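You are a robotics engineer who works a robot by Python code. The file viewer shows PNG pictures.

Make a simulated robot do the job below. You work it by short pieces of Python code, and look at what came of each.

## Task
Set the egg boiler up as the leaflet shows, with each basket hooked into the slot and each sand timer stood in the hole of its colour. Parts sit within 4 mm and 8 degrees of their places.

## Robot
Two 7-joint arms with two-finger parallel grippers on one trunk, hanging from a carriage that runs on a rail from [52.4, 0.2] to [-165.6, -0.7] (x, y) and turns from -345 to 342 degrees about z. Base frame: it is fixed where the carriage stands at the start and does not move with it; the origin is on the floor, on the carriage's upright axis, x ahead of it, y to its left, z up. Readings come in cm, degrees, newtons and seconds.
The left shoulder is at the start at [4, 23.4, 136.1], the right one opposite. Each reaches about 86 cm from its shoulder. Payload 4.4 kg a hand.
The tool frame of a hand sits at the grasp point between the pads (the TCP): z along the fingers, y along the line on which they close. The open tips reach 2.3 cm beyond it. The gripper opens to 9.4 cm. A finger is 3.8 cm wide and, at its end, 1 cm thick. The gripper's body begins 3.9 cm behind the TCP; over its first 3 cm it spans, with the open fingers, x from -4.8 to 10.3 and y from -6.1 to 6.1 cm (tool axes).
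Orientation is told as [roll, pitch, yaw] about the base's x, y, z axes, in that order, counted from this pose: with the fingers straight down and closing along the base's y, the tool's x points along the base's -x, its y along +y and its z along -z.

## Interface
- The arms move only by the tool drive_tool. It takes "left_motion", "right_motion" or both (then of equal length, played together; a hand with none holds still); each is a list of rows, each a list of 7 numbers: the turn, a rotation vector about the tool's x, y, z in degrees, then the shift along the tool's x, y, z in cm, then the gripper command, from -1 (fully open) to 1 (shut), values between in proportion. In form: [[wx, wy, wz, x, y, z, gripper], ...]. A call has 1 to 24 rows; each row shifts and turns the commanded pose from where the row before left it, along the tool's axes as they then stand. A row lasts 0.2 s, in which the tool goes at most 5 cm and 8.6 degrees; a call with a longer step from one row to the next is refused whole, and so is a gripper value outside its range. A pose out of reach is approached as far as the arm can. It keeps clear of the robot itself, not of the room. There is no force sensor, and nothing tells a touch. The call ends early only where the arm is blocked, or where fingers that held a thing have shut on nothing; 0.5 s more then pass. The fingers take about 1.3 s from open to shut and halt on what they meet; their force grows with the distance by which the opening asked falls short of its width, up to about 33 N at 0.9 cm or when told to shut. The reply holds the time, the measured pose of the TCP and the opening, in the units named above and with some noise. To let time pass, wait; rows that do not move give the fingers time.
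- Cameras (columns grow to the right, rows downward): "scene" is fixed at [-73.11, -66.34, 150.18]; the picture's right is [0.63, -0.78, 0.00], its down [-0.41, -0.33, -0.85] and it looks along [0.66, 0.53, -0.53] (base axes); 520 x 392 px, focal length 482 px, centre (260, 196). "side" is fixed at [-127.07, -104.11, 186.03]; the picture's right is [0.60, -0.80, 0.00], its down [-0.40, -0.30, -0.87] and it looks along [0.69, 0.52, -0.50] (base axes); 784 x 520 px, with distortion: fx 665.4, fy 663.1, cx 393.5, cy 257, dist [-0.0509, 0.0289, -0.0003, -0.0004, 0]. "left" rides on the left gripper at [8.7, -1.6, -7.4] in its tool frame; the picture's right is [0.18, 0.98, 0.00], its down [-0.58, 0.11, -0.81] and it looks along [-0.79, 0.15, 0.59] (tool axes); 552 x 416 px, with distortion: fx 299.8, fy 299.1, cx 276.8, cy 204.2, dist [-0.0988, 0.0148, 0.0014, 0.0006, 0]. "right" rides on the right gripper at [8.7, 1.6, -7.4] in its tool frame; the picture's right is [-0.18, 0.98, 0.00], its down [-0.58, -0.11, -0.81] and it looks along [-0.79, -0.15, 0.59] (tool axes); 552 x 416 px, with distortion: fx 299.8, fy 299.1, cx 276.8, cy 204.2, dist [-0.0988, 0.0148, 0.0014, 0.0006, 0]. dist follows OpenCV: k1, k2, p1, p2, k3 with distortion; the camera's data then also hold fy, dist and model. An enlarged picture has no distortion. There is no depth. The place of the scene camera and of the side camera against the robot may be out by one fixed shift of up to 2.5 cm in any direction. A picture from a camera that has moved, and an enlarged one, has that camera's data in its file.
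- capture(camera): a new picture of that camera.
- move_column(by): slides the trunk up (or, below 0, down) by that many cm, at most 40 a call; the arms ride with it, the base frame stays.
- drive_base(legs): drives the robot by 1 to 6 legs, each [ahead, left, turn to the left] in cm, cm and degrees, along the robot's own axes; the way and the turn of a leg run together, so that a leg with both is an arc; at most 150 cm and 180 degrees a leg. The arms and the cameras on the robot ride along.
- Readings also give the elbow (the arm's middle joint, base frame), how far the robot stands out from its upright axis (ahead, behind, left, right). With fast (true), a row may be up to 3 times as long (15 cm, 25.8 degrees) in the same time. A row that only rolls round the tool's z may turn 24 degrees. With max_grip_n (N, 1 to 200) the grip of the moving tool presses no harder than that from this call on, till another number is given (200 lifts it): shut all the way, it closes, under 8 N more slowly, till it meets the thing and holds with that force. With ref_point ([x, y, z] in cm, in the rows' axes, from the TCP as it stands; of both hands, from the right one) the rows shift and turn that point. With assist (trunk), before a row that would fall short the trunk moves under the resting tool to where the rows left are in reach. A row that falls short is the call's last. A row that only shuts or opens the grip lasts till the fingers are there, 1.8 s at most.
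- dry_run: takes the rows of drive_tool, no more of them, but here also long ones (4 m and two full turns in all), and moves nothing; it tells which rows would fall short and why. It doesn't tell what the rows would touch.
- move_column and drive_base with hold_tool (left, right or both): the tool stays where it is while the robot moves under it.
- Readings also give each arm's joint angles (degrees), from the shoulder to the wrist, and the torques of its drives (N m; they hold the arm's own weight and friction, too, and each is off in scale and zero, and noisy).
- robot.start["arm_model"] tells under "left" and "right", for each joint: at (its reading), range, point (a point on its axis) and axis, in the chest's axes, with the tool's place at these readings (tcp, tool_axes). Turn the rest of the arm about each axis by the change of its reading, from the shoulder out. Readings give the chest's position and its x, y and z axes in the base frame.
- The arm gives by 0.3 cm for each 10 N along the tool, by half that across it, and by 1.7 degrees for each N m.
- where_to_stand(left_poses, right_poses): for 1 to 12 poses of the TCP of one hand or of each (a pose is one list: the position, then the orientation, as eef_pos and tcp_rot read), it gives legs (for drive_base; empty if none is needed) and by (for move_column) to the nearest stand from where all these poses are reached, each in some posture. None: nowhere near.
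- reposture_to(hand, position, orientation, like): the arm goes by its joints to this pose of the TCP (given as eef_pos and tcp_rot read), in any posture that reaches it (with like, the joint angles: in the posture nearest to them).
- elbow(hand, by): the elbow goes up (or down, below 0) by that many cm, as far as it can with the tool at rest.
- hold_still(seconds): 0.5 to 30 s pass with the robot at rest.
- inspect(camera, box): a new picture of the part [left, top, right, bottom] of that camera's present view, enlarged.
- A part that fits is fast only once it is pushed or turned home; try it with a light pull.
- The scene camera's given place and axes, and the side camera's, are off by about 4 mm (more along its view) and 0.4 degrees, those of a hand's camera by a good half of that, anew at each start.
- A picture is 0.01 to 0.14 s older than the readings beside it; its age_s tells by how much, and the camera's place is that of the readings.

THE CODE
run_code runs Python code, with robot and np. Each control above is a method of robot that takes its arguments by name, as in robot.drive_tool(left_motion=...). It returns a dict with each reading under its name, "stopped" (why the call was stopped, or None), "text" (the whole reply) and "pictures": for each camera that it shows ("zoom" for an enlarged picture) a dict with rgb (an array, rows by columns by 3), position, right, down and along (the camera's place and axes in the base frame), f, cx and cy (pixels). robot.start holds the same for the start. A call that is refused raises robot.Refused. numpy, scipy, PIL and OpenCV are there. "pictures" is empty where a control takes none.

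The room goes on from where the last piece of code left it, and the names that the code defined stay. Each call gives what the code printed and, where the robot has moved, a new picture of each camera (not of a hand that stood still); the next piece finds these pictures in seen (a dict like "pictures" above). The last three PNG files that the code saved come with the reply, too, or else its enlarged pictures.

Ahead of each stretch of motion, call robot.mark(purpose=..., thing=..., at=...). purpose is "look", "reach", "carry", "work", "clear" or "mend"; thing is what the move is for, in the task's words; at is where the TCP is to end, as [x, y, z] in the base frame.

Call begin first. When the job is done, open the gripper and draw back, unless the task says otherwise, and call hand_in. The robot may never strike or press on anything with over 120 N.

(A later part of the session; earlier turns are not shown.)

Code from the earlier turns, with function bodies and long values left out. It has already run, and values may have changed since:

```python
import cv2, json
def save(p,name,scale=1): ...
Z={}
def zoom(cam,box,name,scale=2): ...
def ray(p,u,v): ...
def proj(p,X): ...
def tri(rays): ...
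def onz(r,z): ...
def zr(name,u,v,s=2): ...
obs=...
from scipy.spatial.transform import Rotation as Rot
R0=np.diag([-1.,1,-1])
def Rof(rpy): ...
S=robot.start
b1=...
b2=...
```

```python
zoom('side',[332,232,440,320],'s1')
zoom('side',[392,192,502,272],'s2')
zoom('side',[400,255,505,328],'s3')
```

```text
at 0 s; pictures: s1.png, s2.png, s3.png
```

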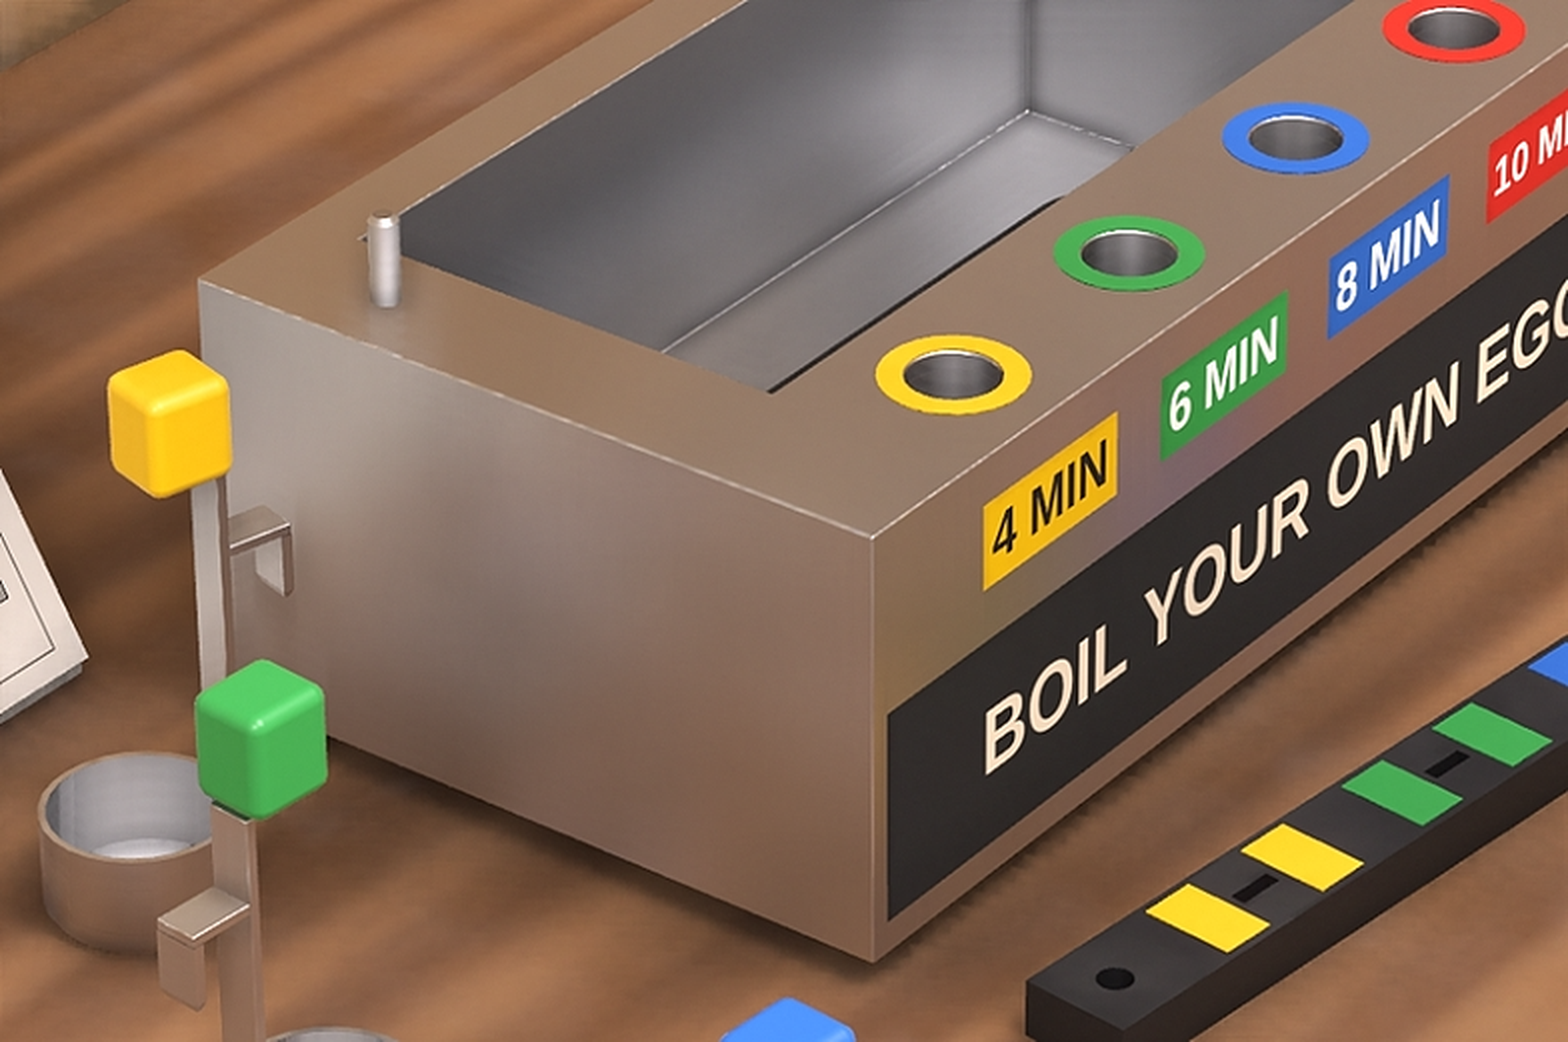

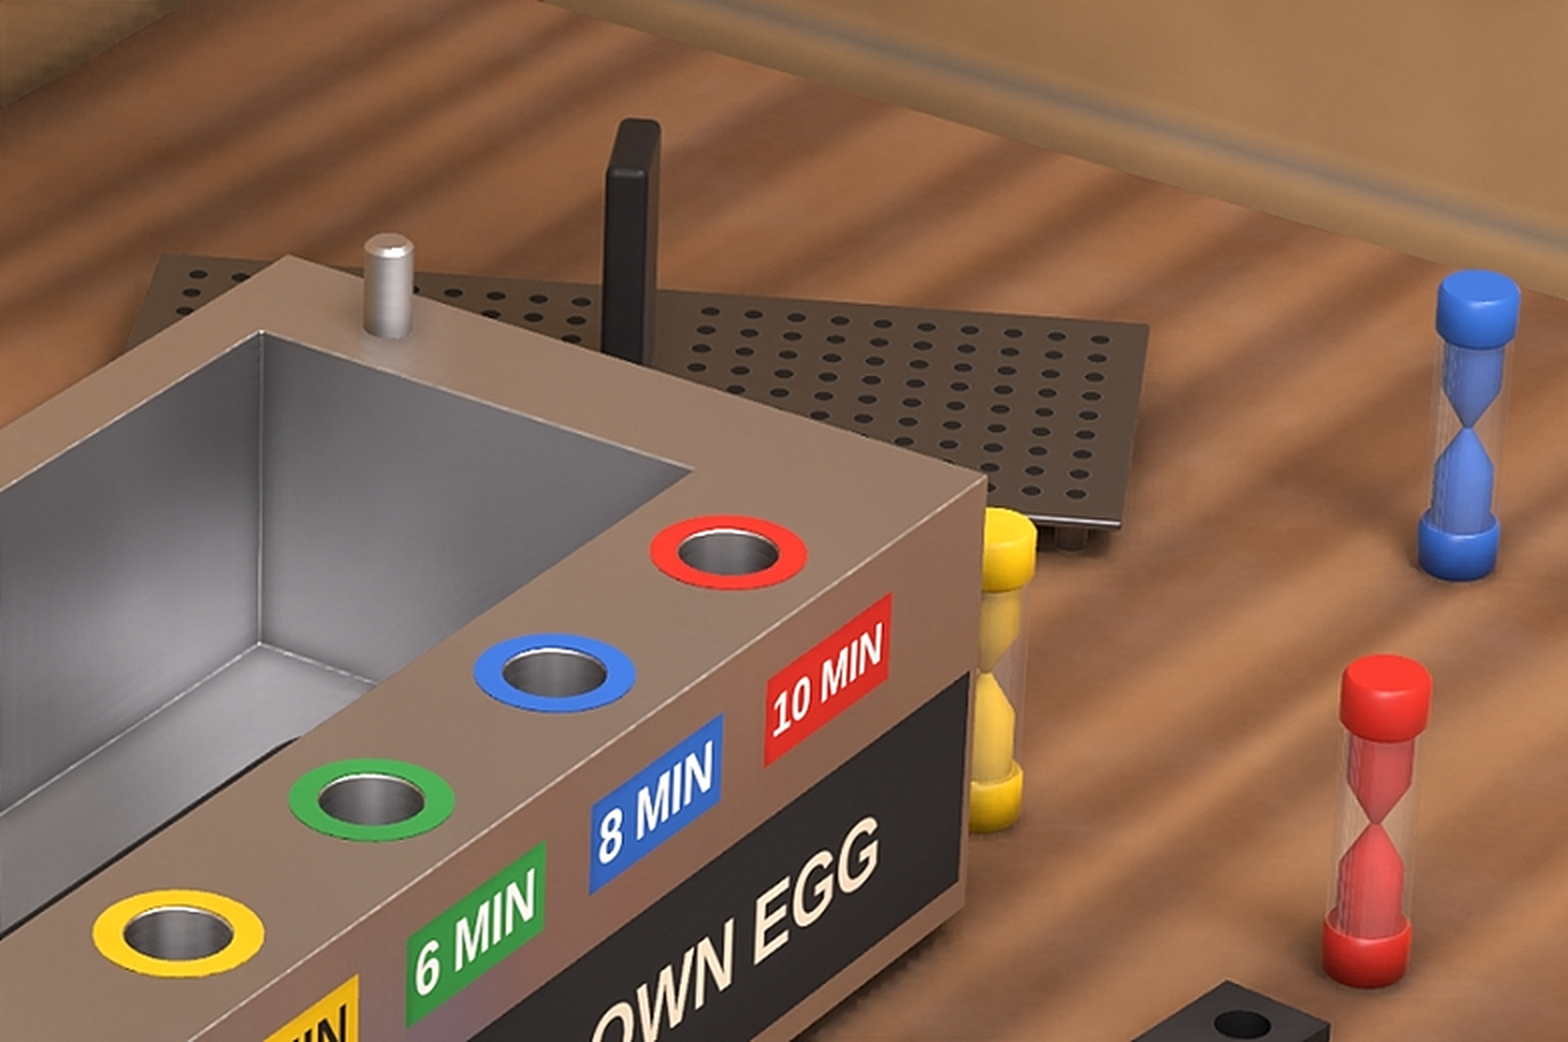

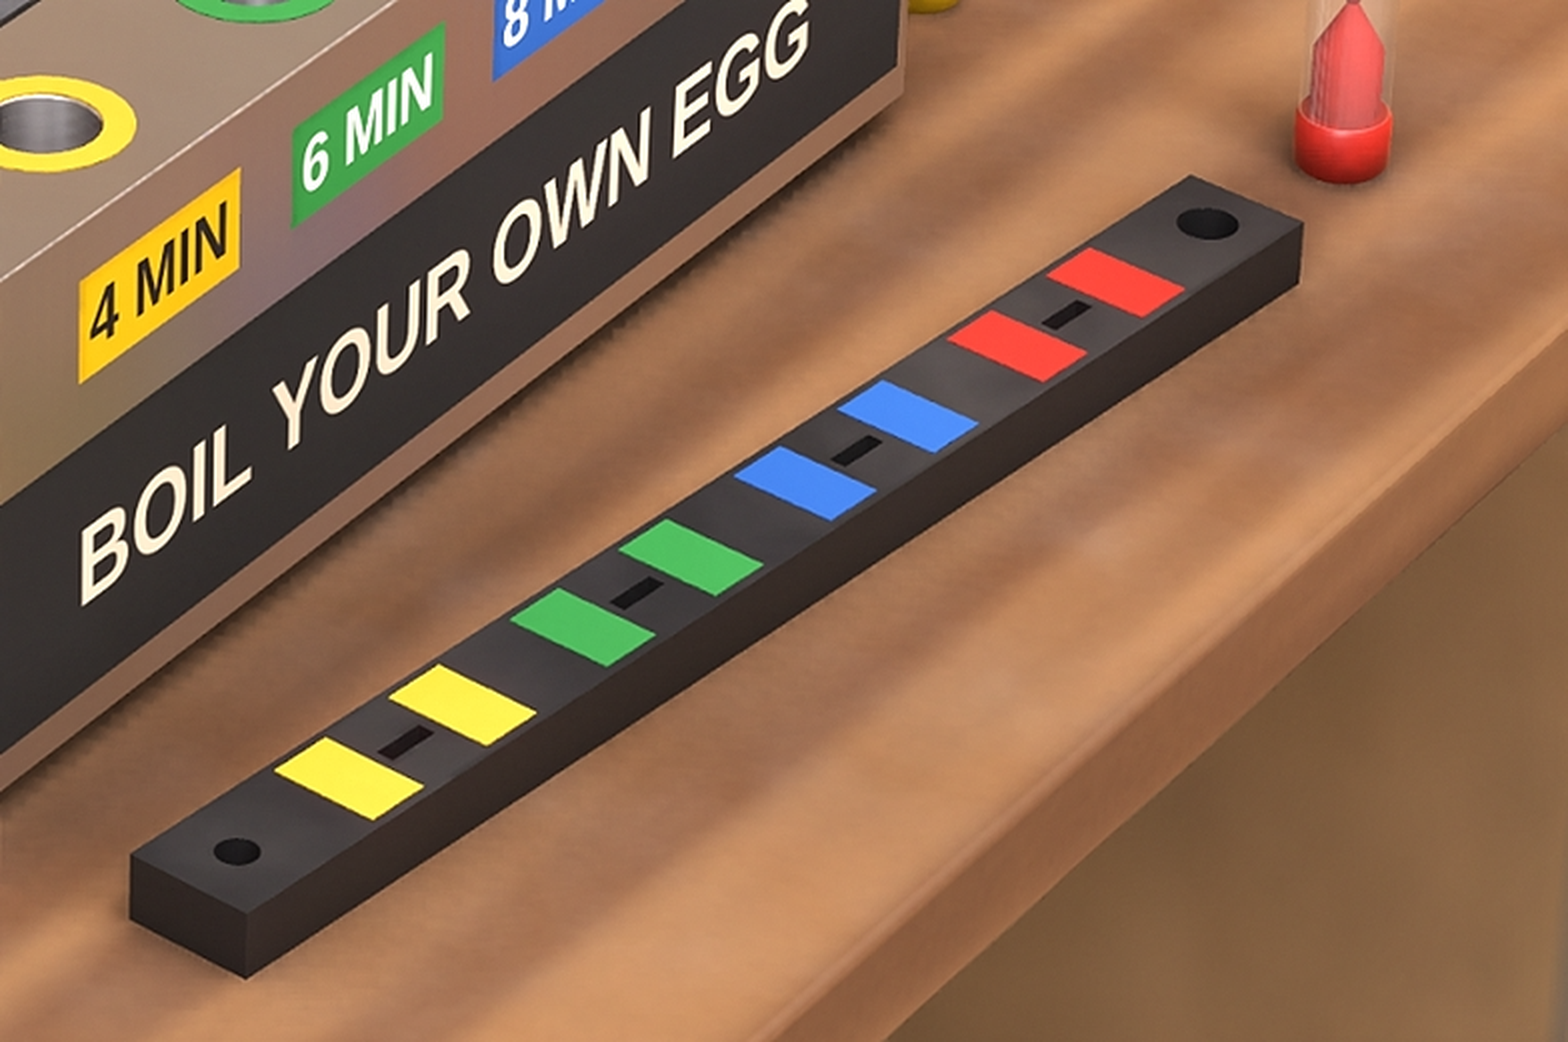

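```python
zoom('scene',[192,160,305,255],'c1')
zoom('scene',[270,118,365,188],'c2')
zoom('scene',[275,185,390,270],'c3')
```

```text
at 0 s; pictures: c1.png, c2.png, c3.png
```

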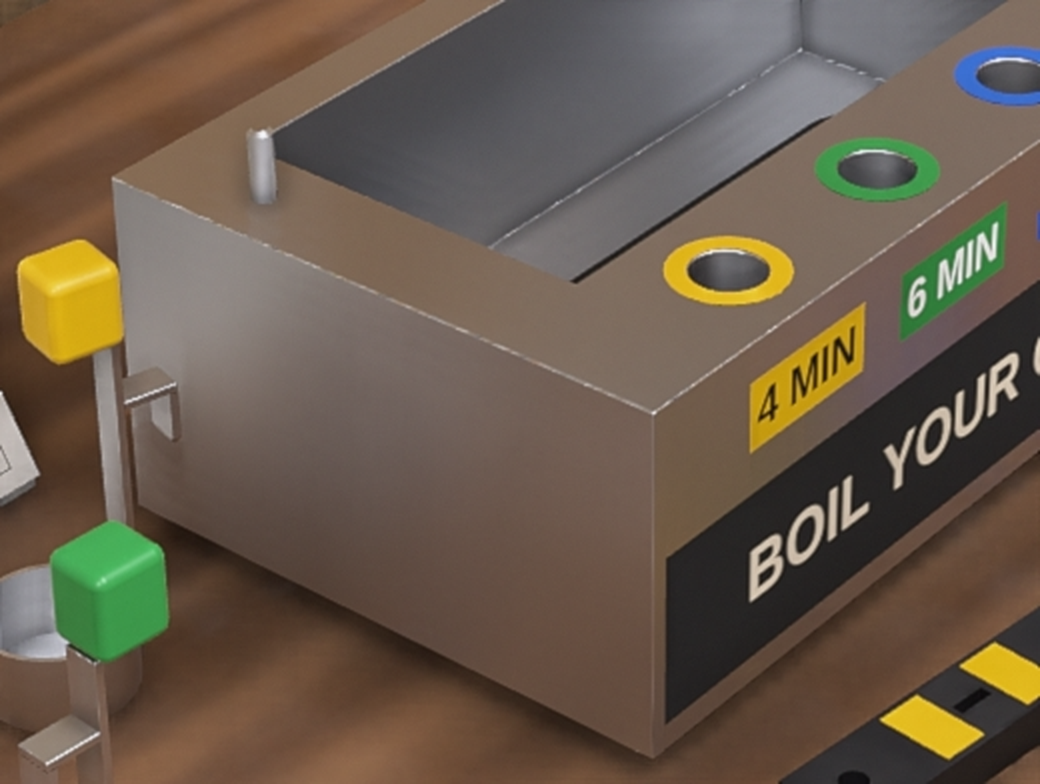

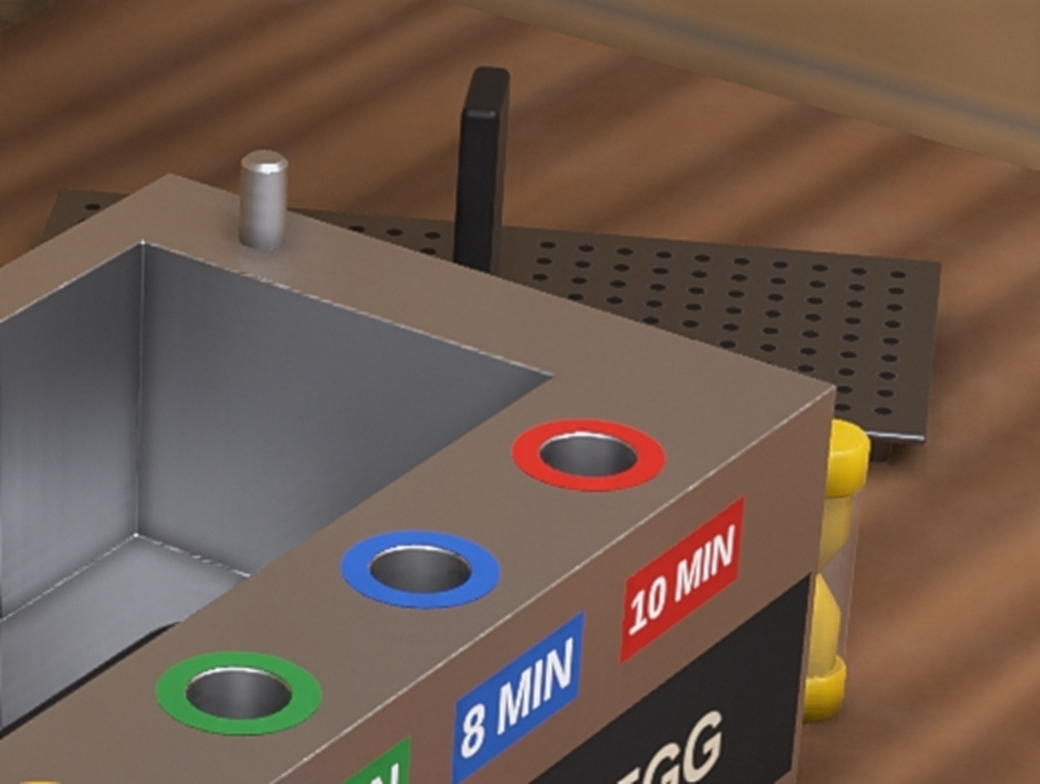

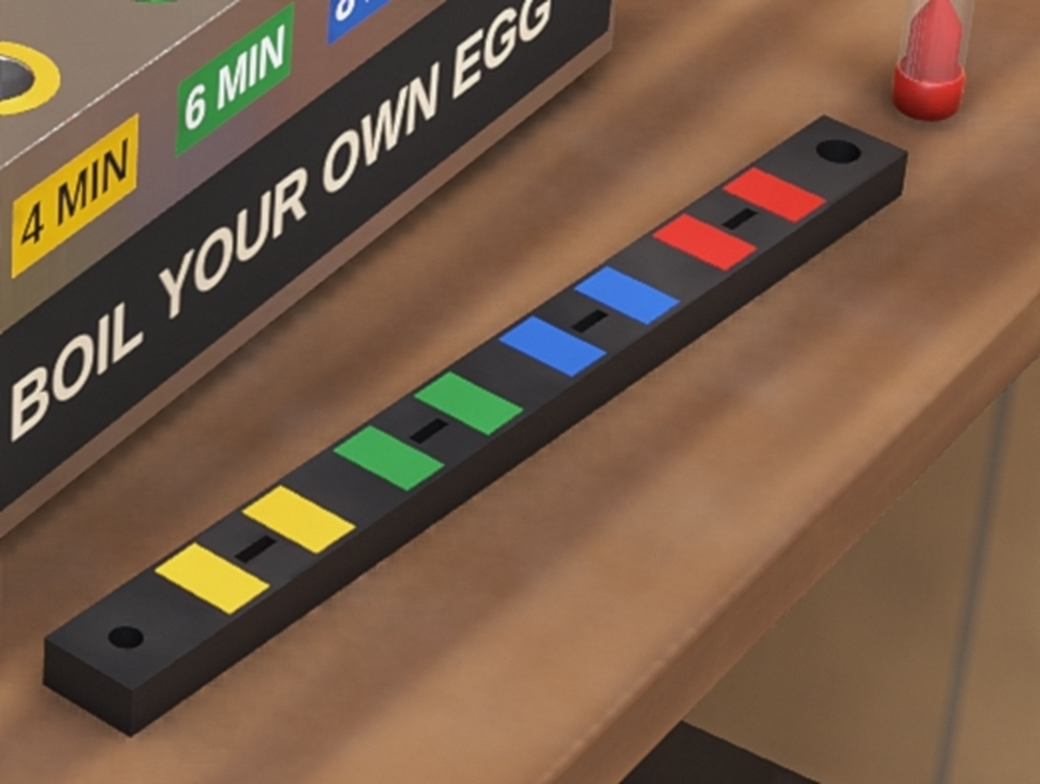

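```python
zoom('scene',[40,278,110,355],'kr')
zoom('scene',[225,260,285,333],'kb')
zoom('scene',[175,218,235,286],'kg')
```

```text
at 0 s; pictures: kr.png, kb.png, kg.png
```

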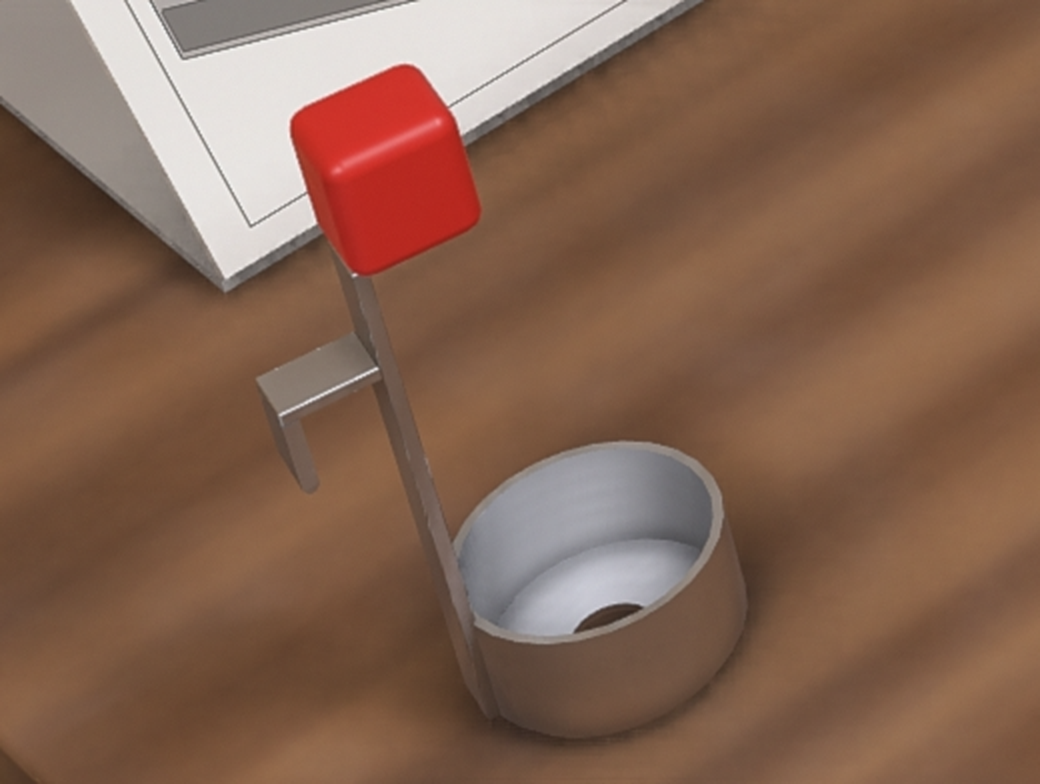

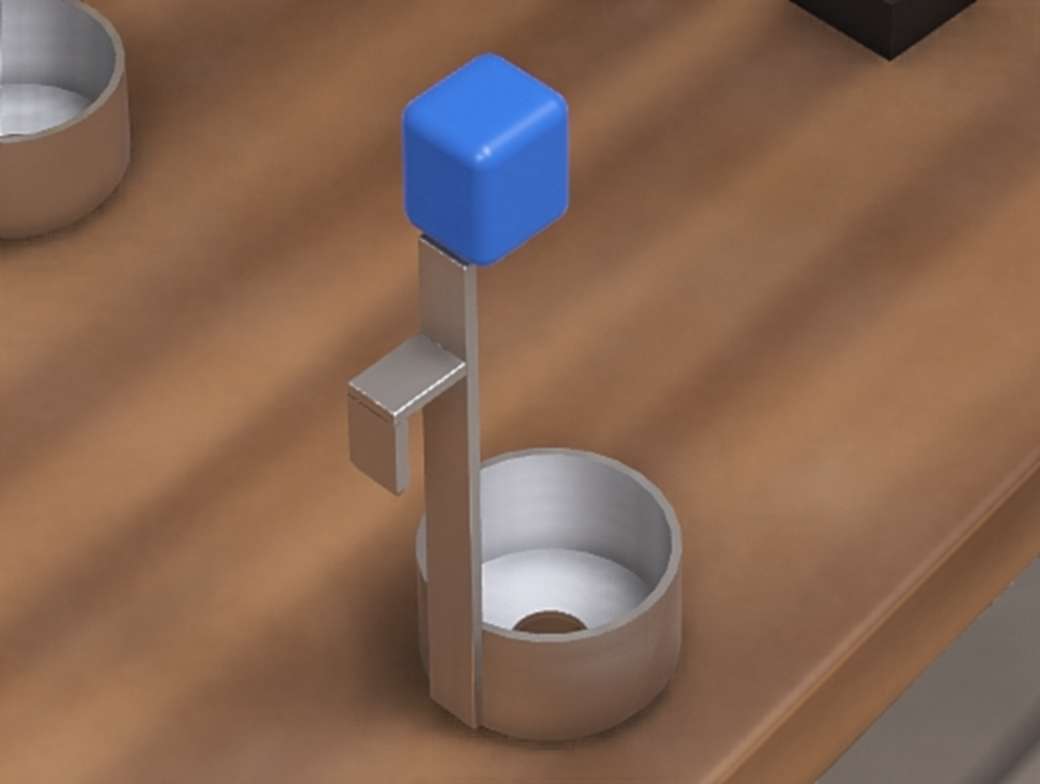

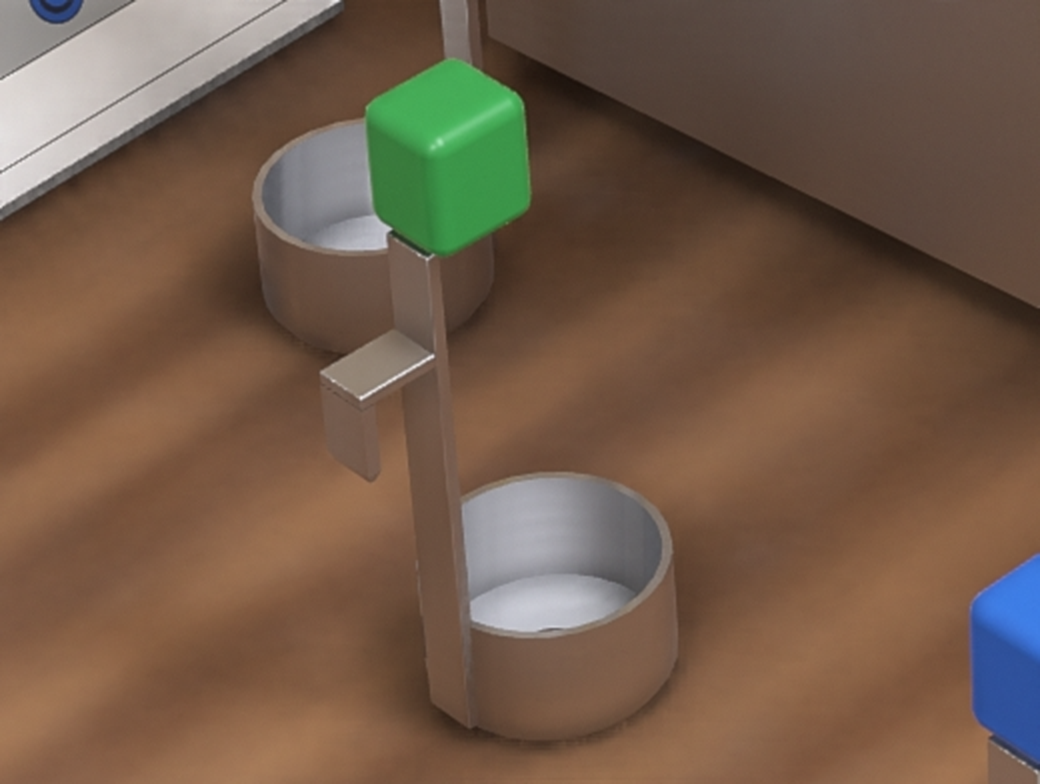

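```python
zoom('scene',[168,184,228,252],'ky')
zoom('right',[50,70,530,370],'fr')
zoom('left',[15,70,510,370],'fl')
```

```text
at 0 s; pictures: ky.png, fr.png, fl.png
```

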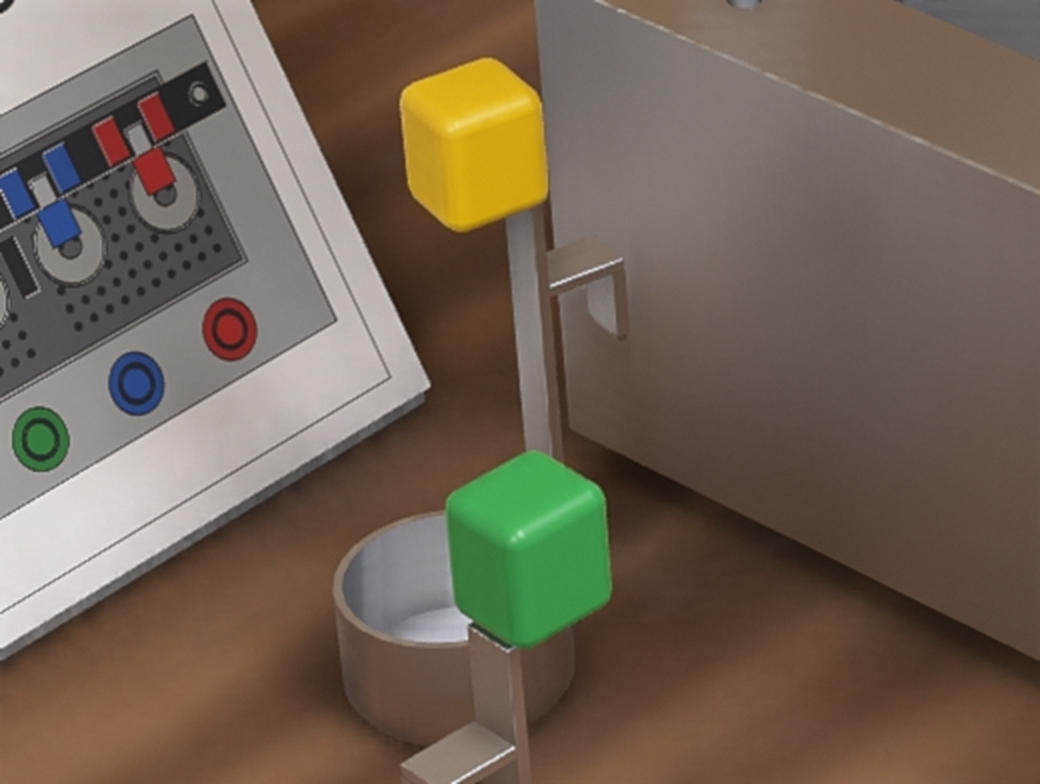

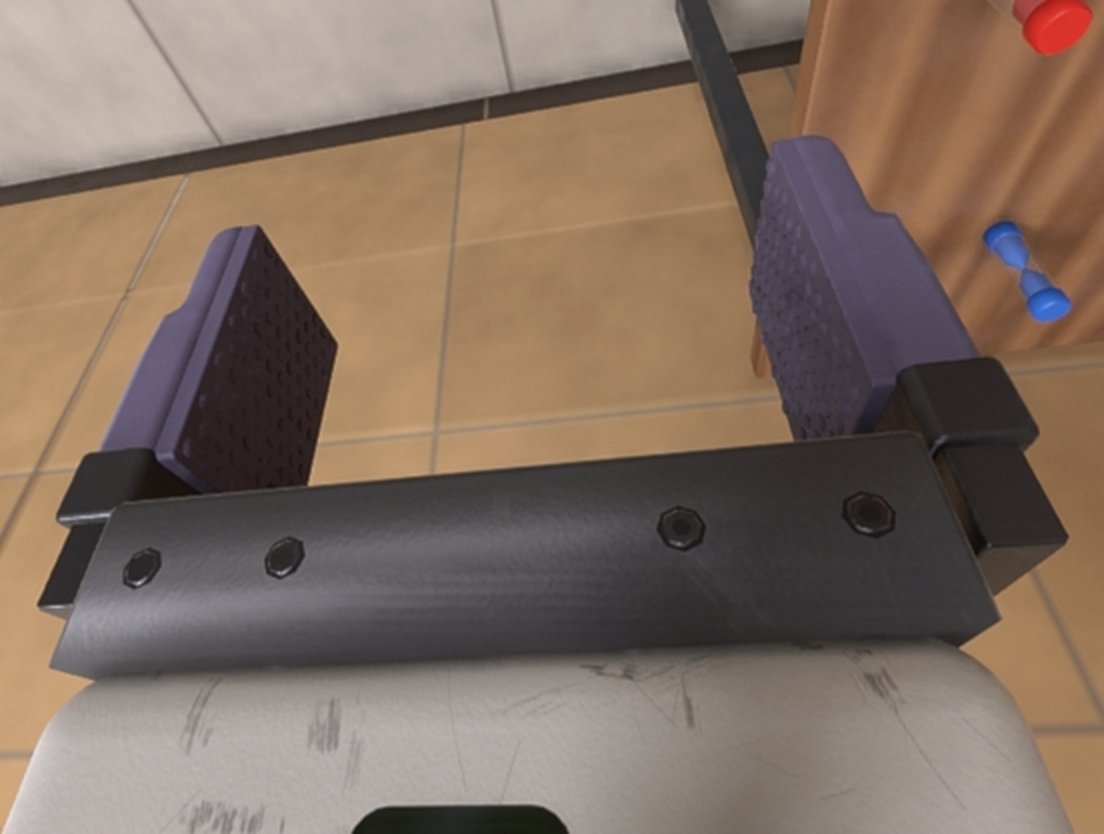

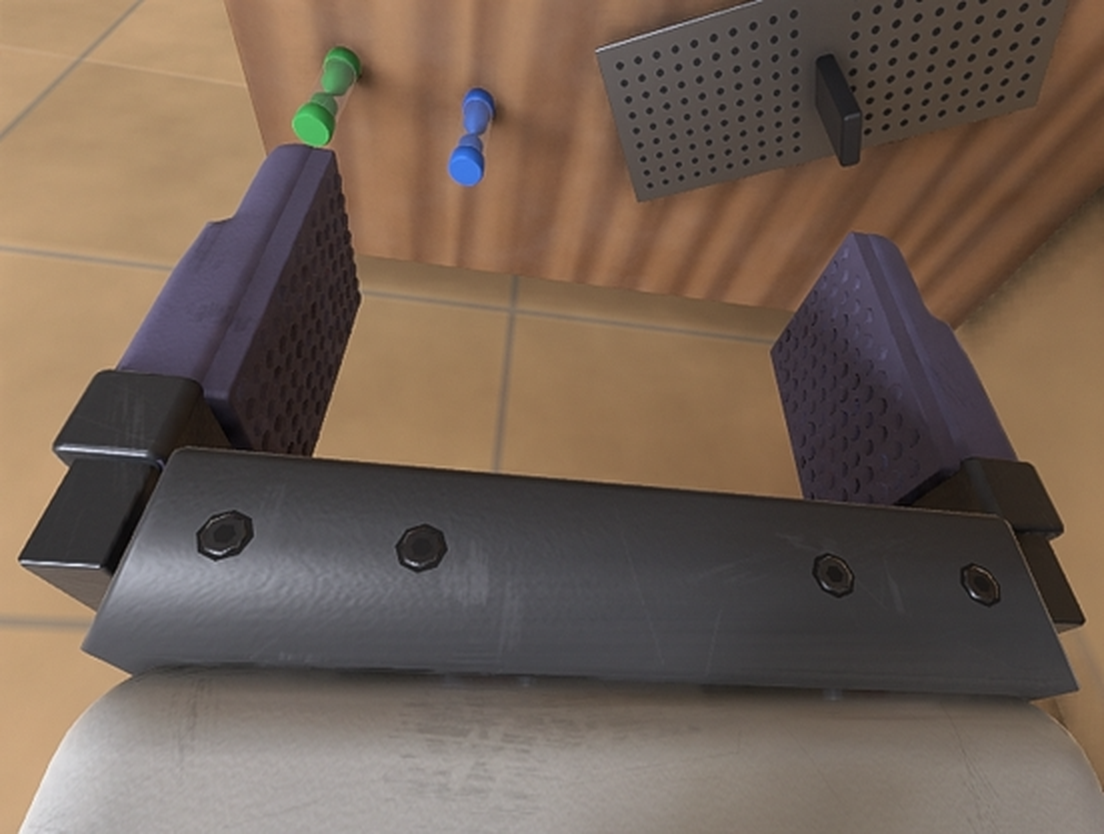

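```python
np.set_printoptions(precision=4)
for i in range(4):
    r=robot.capture(camera='right');p=r['pictures']['right']
    print(list(r.keys()) if i==0 else '',p['position'],p['right'],p['along'])
for n in ['h1','h2','fl','h3','fr']:
    p=Z[n];print(n,p['position'],p['right'],p['along'],p['f'],p['cx'],p['cy'])
print(r['text'])
import time
print([a for a in dir(robot) if not a.startswith('_')])
```

```text
['stopped', 'text', 'taken', 'pictures'] [ 21.7  -40.96 113.56] [ 0.1824  0.9832 -0.0002] [ 0.7936 -0.1473 -0.5904]
 [ 21.7  -40.96 113.56] [ 0.1824  0.9832 -0.0002] [ 0.7936 -0.1473 -0.5904]
 [ 21.7  -40.96 113.56] [ 0.1824  0.9832 -0.0002] [ 0.7936 -0.1473 -0.5904]
 [ 21.7  -40.96 113.56] [ 0.1824  0.9832 -0.0002] [ 0.7936 -0.1473 -0.5904]
h1 [ 35.82  -7.12 118.13] [-0.1854  0.9827  0.0003] [ 0.7911  0.1495 -0.5931] 591.6 24.6 483.3
h2 [ 35.82  -7.12 118.13] [-0.1854  0.9827  0.0003] [ 0.7911  0.1495 -0.5931] 1089.7 631.7 705.1
fl [ 35.82  -7.12 118.13] [-0.1854  0.9827  0.0003] [ 0.7911  0.1495 -0.5931] 302.0 294.8 190.8
h3 [ 21.7  -40.96 113.56] [ 0.1824  0.9832 -0.0002] [ 0.7936 -0.1473 -0.5904] 518.9 -8.9 407.0
fr [ 21.7  -40.96 113.56] [ 0.1824  0.9832 -0.0002] [ 0.7936 -0.1473 -0.5904] 312.9 259.4 190.3
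taken
['Refused', 'start']
at 0 s; pictures: none, as the robot has not moved
```

```python
np.set_printoptions(precision=2)
from scipy.optimize import least_squares
PAR={}   # name -> [value, prior mean, prior sigma]
def par(n,v,s=None): PAR[n]=[float(v),float(v),s]
for c,sp,sr in (('scene',.4,.4),('side',.4,.4),('left',.2,.22),('right',.2,.22)):
    for i in range(3):
        par(f'{c}_p{i}',0,sp*(1.6 if i==2 else 1)); par(f'{c}_r{i}',0,sr)
for i in range(3): par(f'sh{i}',0,1.2)
META={}  # picture -> (camera, station)
ST={}    # station -> (P,R) reading
def station(name,rd,hand):
    ST[name]=(np.array(rd[hand+'_eef_pos'],float),Rof(rd[hand+'_tcp_rot']))
    for i in range(3): par(f'{name}_p{i}',0,.04); par(f'{name}_r{i}',0,.06)
station('L0',S,'left');station('R0',S,'right')
for n in ['b1','k1','g1','g3','c1','c2','c3','kr','kb','kg','ky']: META[n]=('scene',None)
for n in ['b2','k2','g2','s1','s2','s3']: META[n]=('side',None)
for n in ['h1','h2','fl']: META[n]=('left','L0')
for n in ['h3','fr']: META[n]=('right','R0')
def rv(w):
    w=np.radians(w);t=np.sqrt(w@w)
    K=np.array([[0,-w[2],w[1]],[w[2],0,-w[0]],[-w[1],w[0],0]])
    if t<1e-9: return np.eye(3)+K
    return np.eye(3)+np.sin(t)/t*K+(1-np.cos(t))/t**2*K@K
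def v3(q,n): return np.array([q[n+'0'],q[n+'1'],q[n+'2']])
def Rz(a):
    a=np.radians(a);return np.array([[np.cos(a),-np.sin(a),0],[np.sin(a),np.cos(a),0],[0,0,1]])
def corr(q,p,c,st=None):
    A=np.stack([p['right'],p['down'],p['along']],1)
    pos=p['position']+A@v3(q,c+'_p');A=A@rv(v3(q,c+'_r'))
    if c in('scene','side'): pos=pos+v3(q,'sh')
    elif st is not None:
        P,_=ST[st];D=rv(v3(q,st+'_r'));pos=P+v3(q,st+'_p')+D@(pos-P);A=D@A
    o={k:v for k,v in p.items()};o.update(position=pos,right=A[:,0],down=A[:,1],along=A[:,2]);return o
def cam(q,n): return corr(q,Z[n],*META[n])
def tool(q,st,x,y,z):
    P,R=ST[st];return P+v3(q,st+'_p')+rv(v3(q,st+'_r'))@R@np.array([x,y,z])
def body(q,b,x,y,z): 
    a=np.radians(q[b+'a']);c,s=np.cos(a),np.sin(a)
    return np.array([q[b+'x']+c*x-s*y,q[b+'y']+s*x+c*y,q['zt']+z])
OBS=[]
def ob(expr,*lst,sig=1.5):
    code=compile(expr,'e','eval')
    for n,u,v in lst: OBS.append((expr,code,n,u,v,sig))
def Q(): return {k:v[0] for k,v in PAR.items()}
def env(q):
    e=dict(q);e.update(np=np,B=lambda x,y,z:body(q,'B',x,y,z),Rl=lambda x,y,z:body(q,'R',x,y,z),Pl=lambda x,y,z:body(q,'P',x,y,z),
      K=lambda b,x,y,z:body(q,b,x,y,z),T=lambda st,x,y,z:tool(q,st,x,y,z),W=lambda x,y,z:np.array([x,y,z]),q=q,G=globals());return e
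def solve(show=True,thr=3):
    names=list(PAR)
    def res(x):
        q=dict(zip(names,x));e=env(q);cs={n:cam(q,n) for n in {o[2] for o in OBS}};r=[];cache={}
        for ex,code,n,u,v,sg in OBS:
            if ex not in cache: cache[ex]=eval(code,e)
            c=cs[n];X=cache[ex]-c['position'];w=X@c['along']
            r+= [((X@c['right']/w*c['f']+c['cx'])*2-u)/sg,((X@c['down']/w*c['f']+c['cy'])*2-v)/sg]
        r+=[(q[k]-v[1])/v[2] for k,v in PAR.items() if v[2]]
        return np.array(r)
    s=least_squares(res,[PAR[k][0] for k in names],loss='soft_l1',f_scale=2.5,x_scale='jac',max_nfev=30)
    for k,x in zip(names,s.x): PAR[k][0]=x
    global SD
    SD=dict(zip(names,np.sqrt(np.diag(np.linalg.pinv(s.jac.T@s.jac)))))
    r=s.fun[:2*len(OBS)].reshape(-1,2)
    print('rms',np.sqrt((r**2).mean()))
    for o,e in zip(OBS,r):
        if np.abs(e).max()>thr: print('  out',o[0],o[2:5],e*o[5])
def show(*ks): print('; '.join(f'{k}={PAR[k][0]:.2f}±{SD.get(k,0):.2f}' for k in PAR if any(k.startswith(a) for a in ks)))
for k,v in dict(zt=76,Bx=17.5,By=.6,Ba=0,BL=18.5,BW=10.4,BH=12,Bwl=14.5,Bwb=8.7,Bwf=-4.2,Bwz=2,Bhy=-7.4,Bhs=7.5,Bpx=16.5,Bpy=6.2,Bph=2.5,
  Rx=18.5,Ry=-16.5,Ra=-5.5,RL=18,RW=1.6,RH=1.6,Rs=7,Px=53,Py=12,Pa=118,PL=14.1,PW=6.2,PH=1.2,Ph=8,Phw=2,Phy=0,
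  tH=8.5,tbx=60,tby=-10.6,tgx=58.5,tgy=-19.5,trx=39,try_=-19.5,tyx=40,tyy=-8).items(): par(k,v,20)
for k,v in dict(gsx=2.2,gsz=-5,gs1=2.4,gs2=4.3,gfx=1.55,gfy=4.75,gfz=2.3).items(): par(k,v,1)
par('gfy',4.72,.06);par('gfz',2.3,.08)
ob('B(-BL,-BW,BH)',('s1',873,538),('c1',653,412))
ob('B(-BL,-BW,0)',('s1',874,964),('c1',652,758))
ob('B(-BL,BW,BH)',('s1',199,280),('c1',112,179))
ob('B(-BL,BW,0)',('ky',570,429),('c1',139,504),sig=2.5)
ob('B(BL,BW,BH)',('s2',289,254),('c2',169,173))
ob('B(BL,-BW,BH)',('s2',987,475),('c2',835,386))
ob('B(BL,-BW,0)',('s2',964,905),('c3',611,46),sig=3)
ob('B(Bwl,Bwb,BH)',('s2',262,331),('c2',143,242))
ob('B(Bwl,Bwb,Bwz)',('s2',260,643),('c2',137,535),('s1',1029,111),('c1',802,50))
ob('B(Bwl,Bwf,BH)',('s2',696,469),('c2',555,376))
ob('B(-Bwl,Bwf,BH)',('s1',771,394),('c1',575,284))
ob('B(-Bwl,Bwb,BH)',('s1',358,239),sig=2.5)
ob('B(-1.5*Bhs,Bhy,BH)',('s1',953.5,374.5),('s2',178.5,933.5),('c1',729,270.5))
ob('B(-.5*Bhs,Bhy,BH)',('s1',1129.5,253),('s2',371.5,800),('c1',877.5,169.5),('c2',239,693))
ob('B(.5*Bhs,Bhy,BH)',('s1',1296,138),('s2',554.5,673),('c2',421,569.5))
ob('B(1.5*Bhs,Bhy,BH)',('s2',728.5,552.5),('c2',588.5,455))
ob('B(-Bpx,Bpy,BH)',('s1',386,299),('c1',264,197),sig=2)
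ob('B(-Bpx,Bpy,BH+Bph)',('s1',383,214),('c1',259.5,128.5),sig=2)
ob('B(Bpx,Bpy,BH)',('s2',387.5,327),('c2',262,239),sig=2)
ob('B(Bpx,Bpy,BH+Bph)',('s2',389,241),('c2',264.5,158),sig=2)
ob('Rl(-RL,RW,RH)',('s3',130,855),('c3',45,639))
ob('Rl(-RL,RW,0)',('s3',130,919),('c3',44,684))
ob('Rl(-RL,-RW,RH)',('s3',247,912),('c3',133,689))
ob('Rl(-RL,-RW,0)',('s3',246,979),('c3',132,736))
ob('Rl(RL,RW,RH)',('s3',1191,175),('c3',825,115))
ob('Rl(RL,-RW,RH)',('s3',1303,222),('c3',908,151))
ob('Rl(RL,-RW,0)',('s3',1300,282),('c3',903,192))
ob('Rl(-Bpx,0,RH)',('s3',237.5,852),('c3',126,637))
ob('Rl(Bpx,0,RH)',('s3',1207.5,224),('c3',838,151.5))
ob('Rl(-1.5*Rs,0,RH)',('s3',406,742.5),('c3',255,549))
ob('Rl(-.5*Rs,0,RH)',('s3',637,593),('c3',429,431))
ob('Rl(.5*Rs,0,RH)',('s3',857,451),('c3',590,321.5))
ob('Rl(1.5*Rs,0,RH)',('s3',1067,315.5),('c3',740,219))
# plate: local x along 118 deg, local y along 208 deg
ob('Pl(-PL,PW,PH)',('h1',62,319),('h3',1051,452),('s2',1121,522),('c2',925,437))
ob('Pl(-PL,-PW,PH)',('h1',144,615),('h3',1037,631),('s2',1149,324),('c2',941,262))
ob('Pl(PL,-PW,PH)',('h1',924,427),('s2',161,254),('c2',60,190))
ob('Pl(PL,PW,PH)',('h1',1049,15))
ob('Pl(0,Phy+Phw,Ph)',('h1',565,446),('s2',627,174),('c2',481,114),sig=2.5)
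ob('Pl(0,Phy-Phw,Ph)',('h1',561,542),('s2',641,120),('c2',492,68),sig=2.5)
ob('W(tbx,tby,zt+tH)',('h2',817,651),('h3',864,695),('s2',1479,285),('g1',230,650))
ob('W(tbx,tby,zt+tH/2)',('h2',843,515),('h3',822,628),('s2',1468,427),('g1',221,721),sig=2)
ob('W(tgx,tgy,zt+tH)',('h2',260,503),('b2',1389,258),('g2',265,884),('g1',384,705))
ob('W(tgx,tgy,zt+tH/2)',('h2',328,368),('b2',1382,333),('g2',251,1020),sig=2)
ob('W(trx,try_,zt+tH)',('h3',886,235),('s2',1387,672),('b1',990,297))
ob('W(trx,try_,zt+tH/2)',('h3',818,164),('s2',1376,823),('b1',982,358),sig=2)
ob('W(tyx,tyy,zt+tH)',('s2',994,524),('c2',830,436),sig=3)
ob('W(tyx,tyy,zt+tH/2)',('s2',986,672),sig=3)
ob("T('R0',gsx,-gs2,gsz)",('fr',141,568),('g2',835,629),('g1',877,527))
ob("T('R0',gsx,-gs1,gsz)",('fr',284,556),('g2',758,608),('g1',823,515))
ob("T('R0',gsx,gs1,gsz)",('fr',682,528),('g2',576,561),('g1',698,486))
ob("T('R0',gsx,gs2,gsz)",('fr',870,514))
ob("T('L0',gsx,-gs2,gsz)",('fl',224,535),('g3',590,395))
ob("T('L0',gsx,-gs1,gsz)",('fl',422,547),('g3',522,383))
ob("T('L0',gsx,gs1,gsz)",('fl',834,575))
ob("T('L0',gsx,gs2,gsz)",('fl',981,584),('g3',296,340))
ob("T('R0',gfx,-gfy,gfz)",('fr',258,225),('g2',845,918),('g1',859,713),sig=3)
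ob("T('R0',-gfx,-gfy,gfz)",('fr',338,345),sig=3)
ob("T('R0',gfx,gfy,gfz)",('fr',773,142),('g2',453,806),('g1',593,642),sig=3)
ob("T('R0',-gfx,gfy,gfz)",('g2',523,752),('g1',628,609),sig=3)
ob("T('L0',gfx,-gfy,gfz)",('fl',334,150),('g3',605,695),sig=3)
ob("T('L0',-gfx,-gfy,gfz)",('fl',361,300),sig=3)
ob("T('L0',gfx,gfy,gfz)",('fl',851,232),('g3',260,619),sig=3)
ob("T('L0',-gfx,gfy,gfz)",('fl',770,352),('g3',335,584),sig=3)
t=time.time();solve();print(time.time()-t)
show('scene','side','sh');show('left','right');show('z','B');show('Rx','Ry','Ra','RL','RW','RH','Rs');show('P');show('t','g')
```

```text
rms 0.591338373016486
2.7979071140289307
scene_p0=0.16±0.29; scene_r0=0.19±0.05; scene_p1=-0.17±0.29; scene_r1=-0.18±0.10; scene_p2=-0.07±0.43; scene_r2=0.17±0.07; side_p0=-0.14±0.29; side_r0=0.21±0.05; side_p1=0.30±0.29; side_r1=0.03±0.09; side_p2=-0.08±0.44; side_r2=0.20±0.07; sh0=-0.60±0.48; sh1=-0.62±0.39; sh2=-0.66±0.39
left_p0=-0.08±0.02; left_r0=-0.03±0.11; left_p1=-0.14±0.06; left_r1=-0.07±0.10; left_p2=0.39±0.07; left_r2=0.07±0.09; right_p0=0.13±0.02; right_r0=-0.25±0.12; right_p1=0.05±0.06; right_r1=0.05±0.09; right_p2=0.04±0.07; right_r2=0.04±0.09
zt=76.13±0.12; Bx=17.57±0.11; By=0.80±0.11; Ba=0.24±0.13; BL=18.60±0.05; BW=10.53±0.03; BH=12.26±0.04; Bwl=14.64±0.04; Bwb=8.53±0.04; Bwf=-4.56±0.03; Bwz=3.23±0.04; Bhy=-7.64±0.03; Bhs=7.55±0.02; Bpx=16.54±0.04; Bpy=6.03±0.03; Bph=2.43±0.03
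Rx=16.61±0.11; Ry=-17.81±0.08; Ra=-5.64±0.13; RL=17.98±0.04; RW=1.53±0.01; RH=1.54±0.02; Rs=7.50±0.02
Px=53.40±0.11; Py=12.06±0.09; Pa=117.13±0.13; PL=14.12±0.03; PW=6.13±0.03; PH=1.38±0.07; Ph=8.65±0.10; Phw=1.70±0.05; Phy=-0.01±0.10
tH=8.38±0.06; tbx=59.90±0.10; tby=-10.62±0.06; tgx=58.75±0.09; tgy=-19.66±0.06; trx=39.51±0.08; try_=-19.25±0.05; tyx=40.46±0.12; tyy=-7.43±0.09; gsx=2.67±0.05; gsz=-4.84±0.08; gs1=2.15±0.01; gs2=3.93±0.02; gfx=1.85±0.03; gfy=4.77±0.02; gfz=2.27±0.07
at 0 s; pictures: none, as the robot has not moved
```

```python
# basket frame: origin under the stem's outer face, +y toward the hook
for b,(x,y,a) in dict(kr=(-50,-5,80),kb=(-24,-26,95),kg=(-19,-8,90),ky=(-8,5,-100)).items():
    par(b+'x',x,20);par(b+'y',y,20);par(b+'a',a,30)
for k,v in dict(Kw=.6,Kl=1.9,Kh=10.5,Kt=8.3,Ks=13).items(): par(k,v,5)
def hook(b,pics):
    for n,d in pics.items():
        for k,(u,v) in d.items():
            e={'o-':'-Kw,Kl,Kh','o+':'Kw,Kl,Kh','i-':'-Kw,0,Kh','i+':'Kw,0,Kh','s-':'-Kw,0,Ks','s+':'Kw,0,Ks','f-':'-Kw,0,0','f+':'Kw,0,0'}[k]
            ob(f"K('{b}',{e})",(n,u,v),sig=2)
hook('kb',{'kb':{'o-':(394,416),'o+':(348,384),'i-':(465,365),'i+':(420,334),'s-':(467,266),'s+':(419,235),'f-':(475,729),'f+':(431,696)},
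           'k2':{'o-':(1215,657),'o+':(1189,643),'i-':(1250,634),'i+':(1226,620),'f-':(1251,841)}})
hook('kg',{'kg':{'o-':(362,400),'o+':(320,373),'i-':(433,355),'i+':(392,329),'s-':(430,259),'s+':(387,233),'f-':(470,728),'f+':(431,700)},
           'k2':{'o-':(897,440),'o+':(876,427),'i-':(934,419),'i+':(912,407),'f-':(943,620)}})
hook('kr',{'kr':{'o-':(281,418),'o+':(256,379),'i-':(378,369),'i+':(353,332),'s-':(357,275),'f-':(487,720)},
           'k2':{'o-':(197,771),'o+':(180,754),'i-':(243,750),'i+':(226,734),'f-':(273,960)}})
hook('ky',{'ky':{'o+':(623,260),'o-':(593,237),'i+':(551,287)},'s1':{'o+':(291,524),'o-':(263,506),'i+':(231,551)},'c1':{'o+':(176,381),'o-':(154,365)}})
solve();show('k','K')
q=Q()
def cr(n,u,v): return ray(cam(Q(),n),u/2,v/2)
zt=q['zt']
# cup rim centres
for b,n,uv in (('kb','kb',(549,544)),('kr','kr',(588,542)),('kg','kg',(553,554)),('ky','kg',(370,187))):
    print(b,'cup',Rz(-q[b+'a'])@(onz(cr(n,*uv),zt+3)-body(q,b,0,0,0)))
side=corr(q,S['pictures']['side'],'side');scene=corr(q,S['pictures']['scene'],'scene')
print('table corners',onz(cr('b2',614,14),zt),onz(cr('g2',727,992),zt),[onz(ray(side,*uv),zt) for uv in [(139,343),(315,447)]])
print('leaflet feet',onz(cr('k2',68,767),zt),onz(cr('k2',833,277),zt))
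for uv,x in (((286,199),onz(cr('k2',833,277),zt)[0]),((168,251),onz(cr('k2',68,767),zt)[0])):
    o,d=ray(side,*uv);print('leaf top',o+d*(x-o[0])/d[0])
print('wall base',[onz(ray(side,*uv),0) for uv in [(620,413),(783,470),(470,350)]])
zoom('side',[270,0,480,200],'ch')
```

```text
rms 0.6050105638046938
krx=-47.14±0.17; kry=1.31±0.22; kra=79.32±0.98; kbx=-21.79±0.15; kby=-22.15±0.13; kba=84.45±0.86; kgx=-18.19±0.13; kgy=-4.49±0.15; kga=85.21±0.98; kyx=-6.58±0.13; kyy=5.99±0.15; kya=-102.98±1.27; Kw=0.59±0.01; Kl=1.79±0.02; Kh=9.19±0.04; Kt=8.30±5.00; Ks=11.47±0.04
kb cup [-0.37 -2.25  3.  ]
kr cup [-0.64 -2.55  3.  ]
kg cup [-0.65 -2.36  3.  ]
ky cup [ 0.57 -3.02  3.  ]
table corners [76.19 39.02 76.14] [ 76.   -26.73  76.14] [array([-53.6 ,  37.25,  76.14]), array([-53.14, -27.03,  76.14])]
leaflet feet [-44.4   14.84  76.14] [-2.44 14.66 76.14]
leaf top [ -2.44  28.95 102.46]
leaf top [-44.4   29.27 103.37]
wall base [array([ 85.03, -58.46,   0.  ]), array([  90.88, -117.52,    0.  ]), array([84.92, 11.33,  0.  ])]
at 0 s; pictures: ch.png
```

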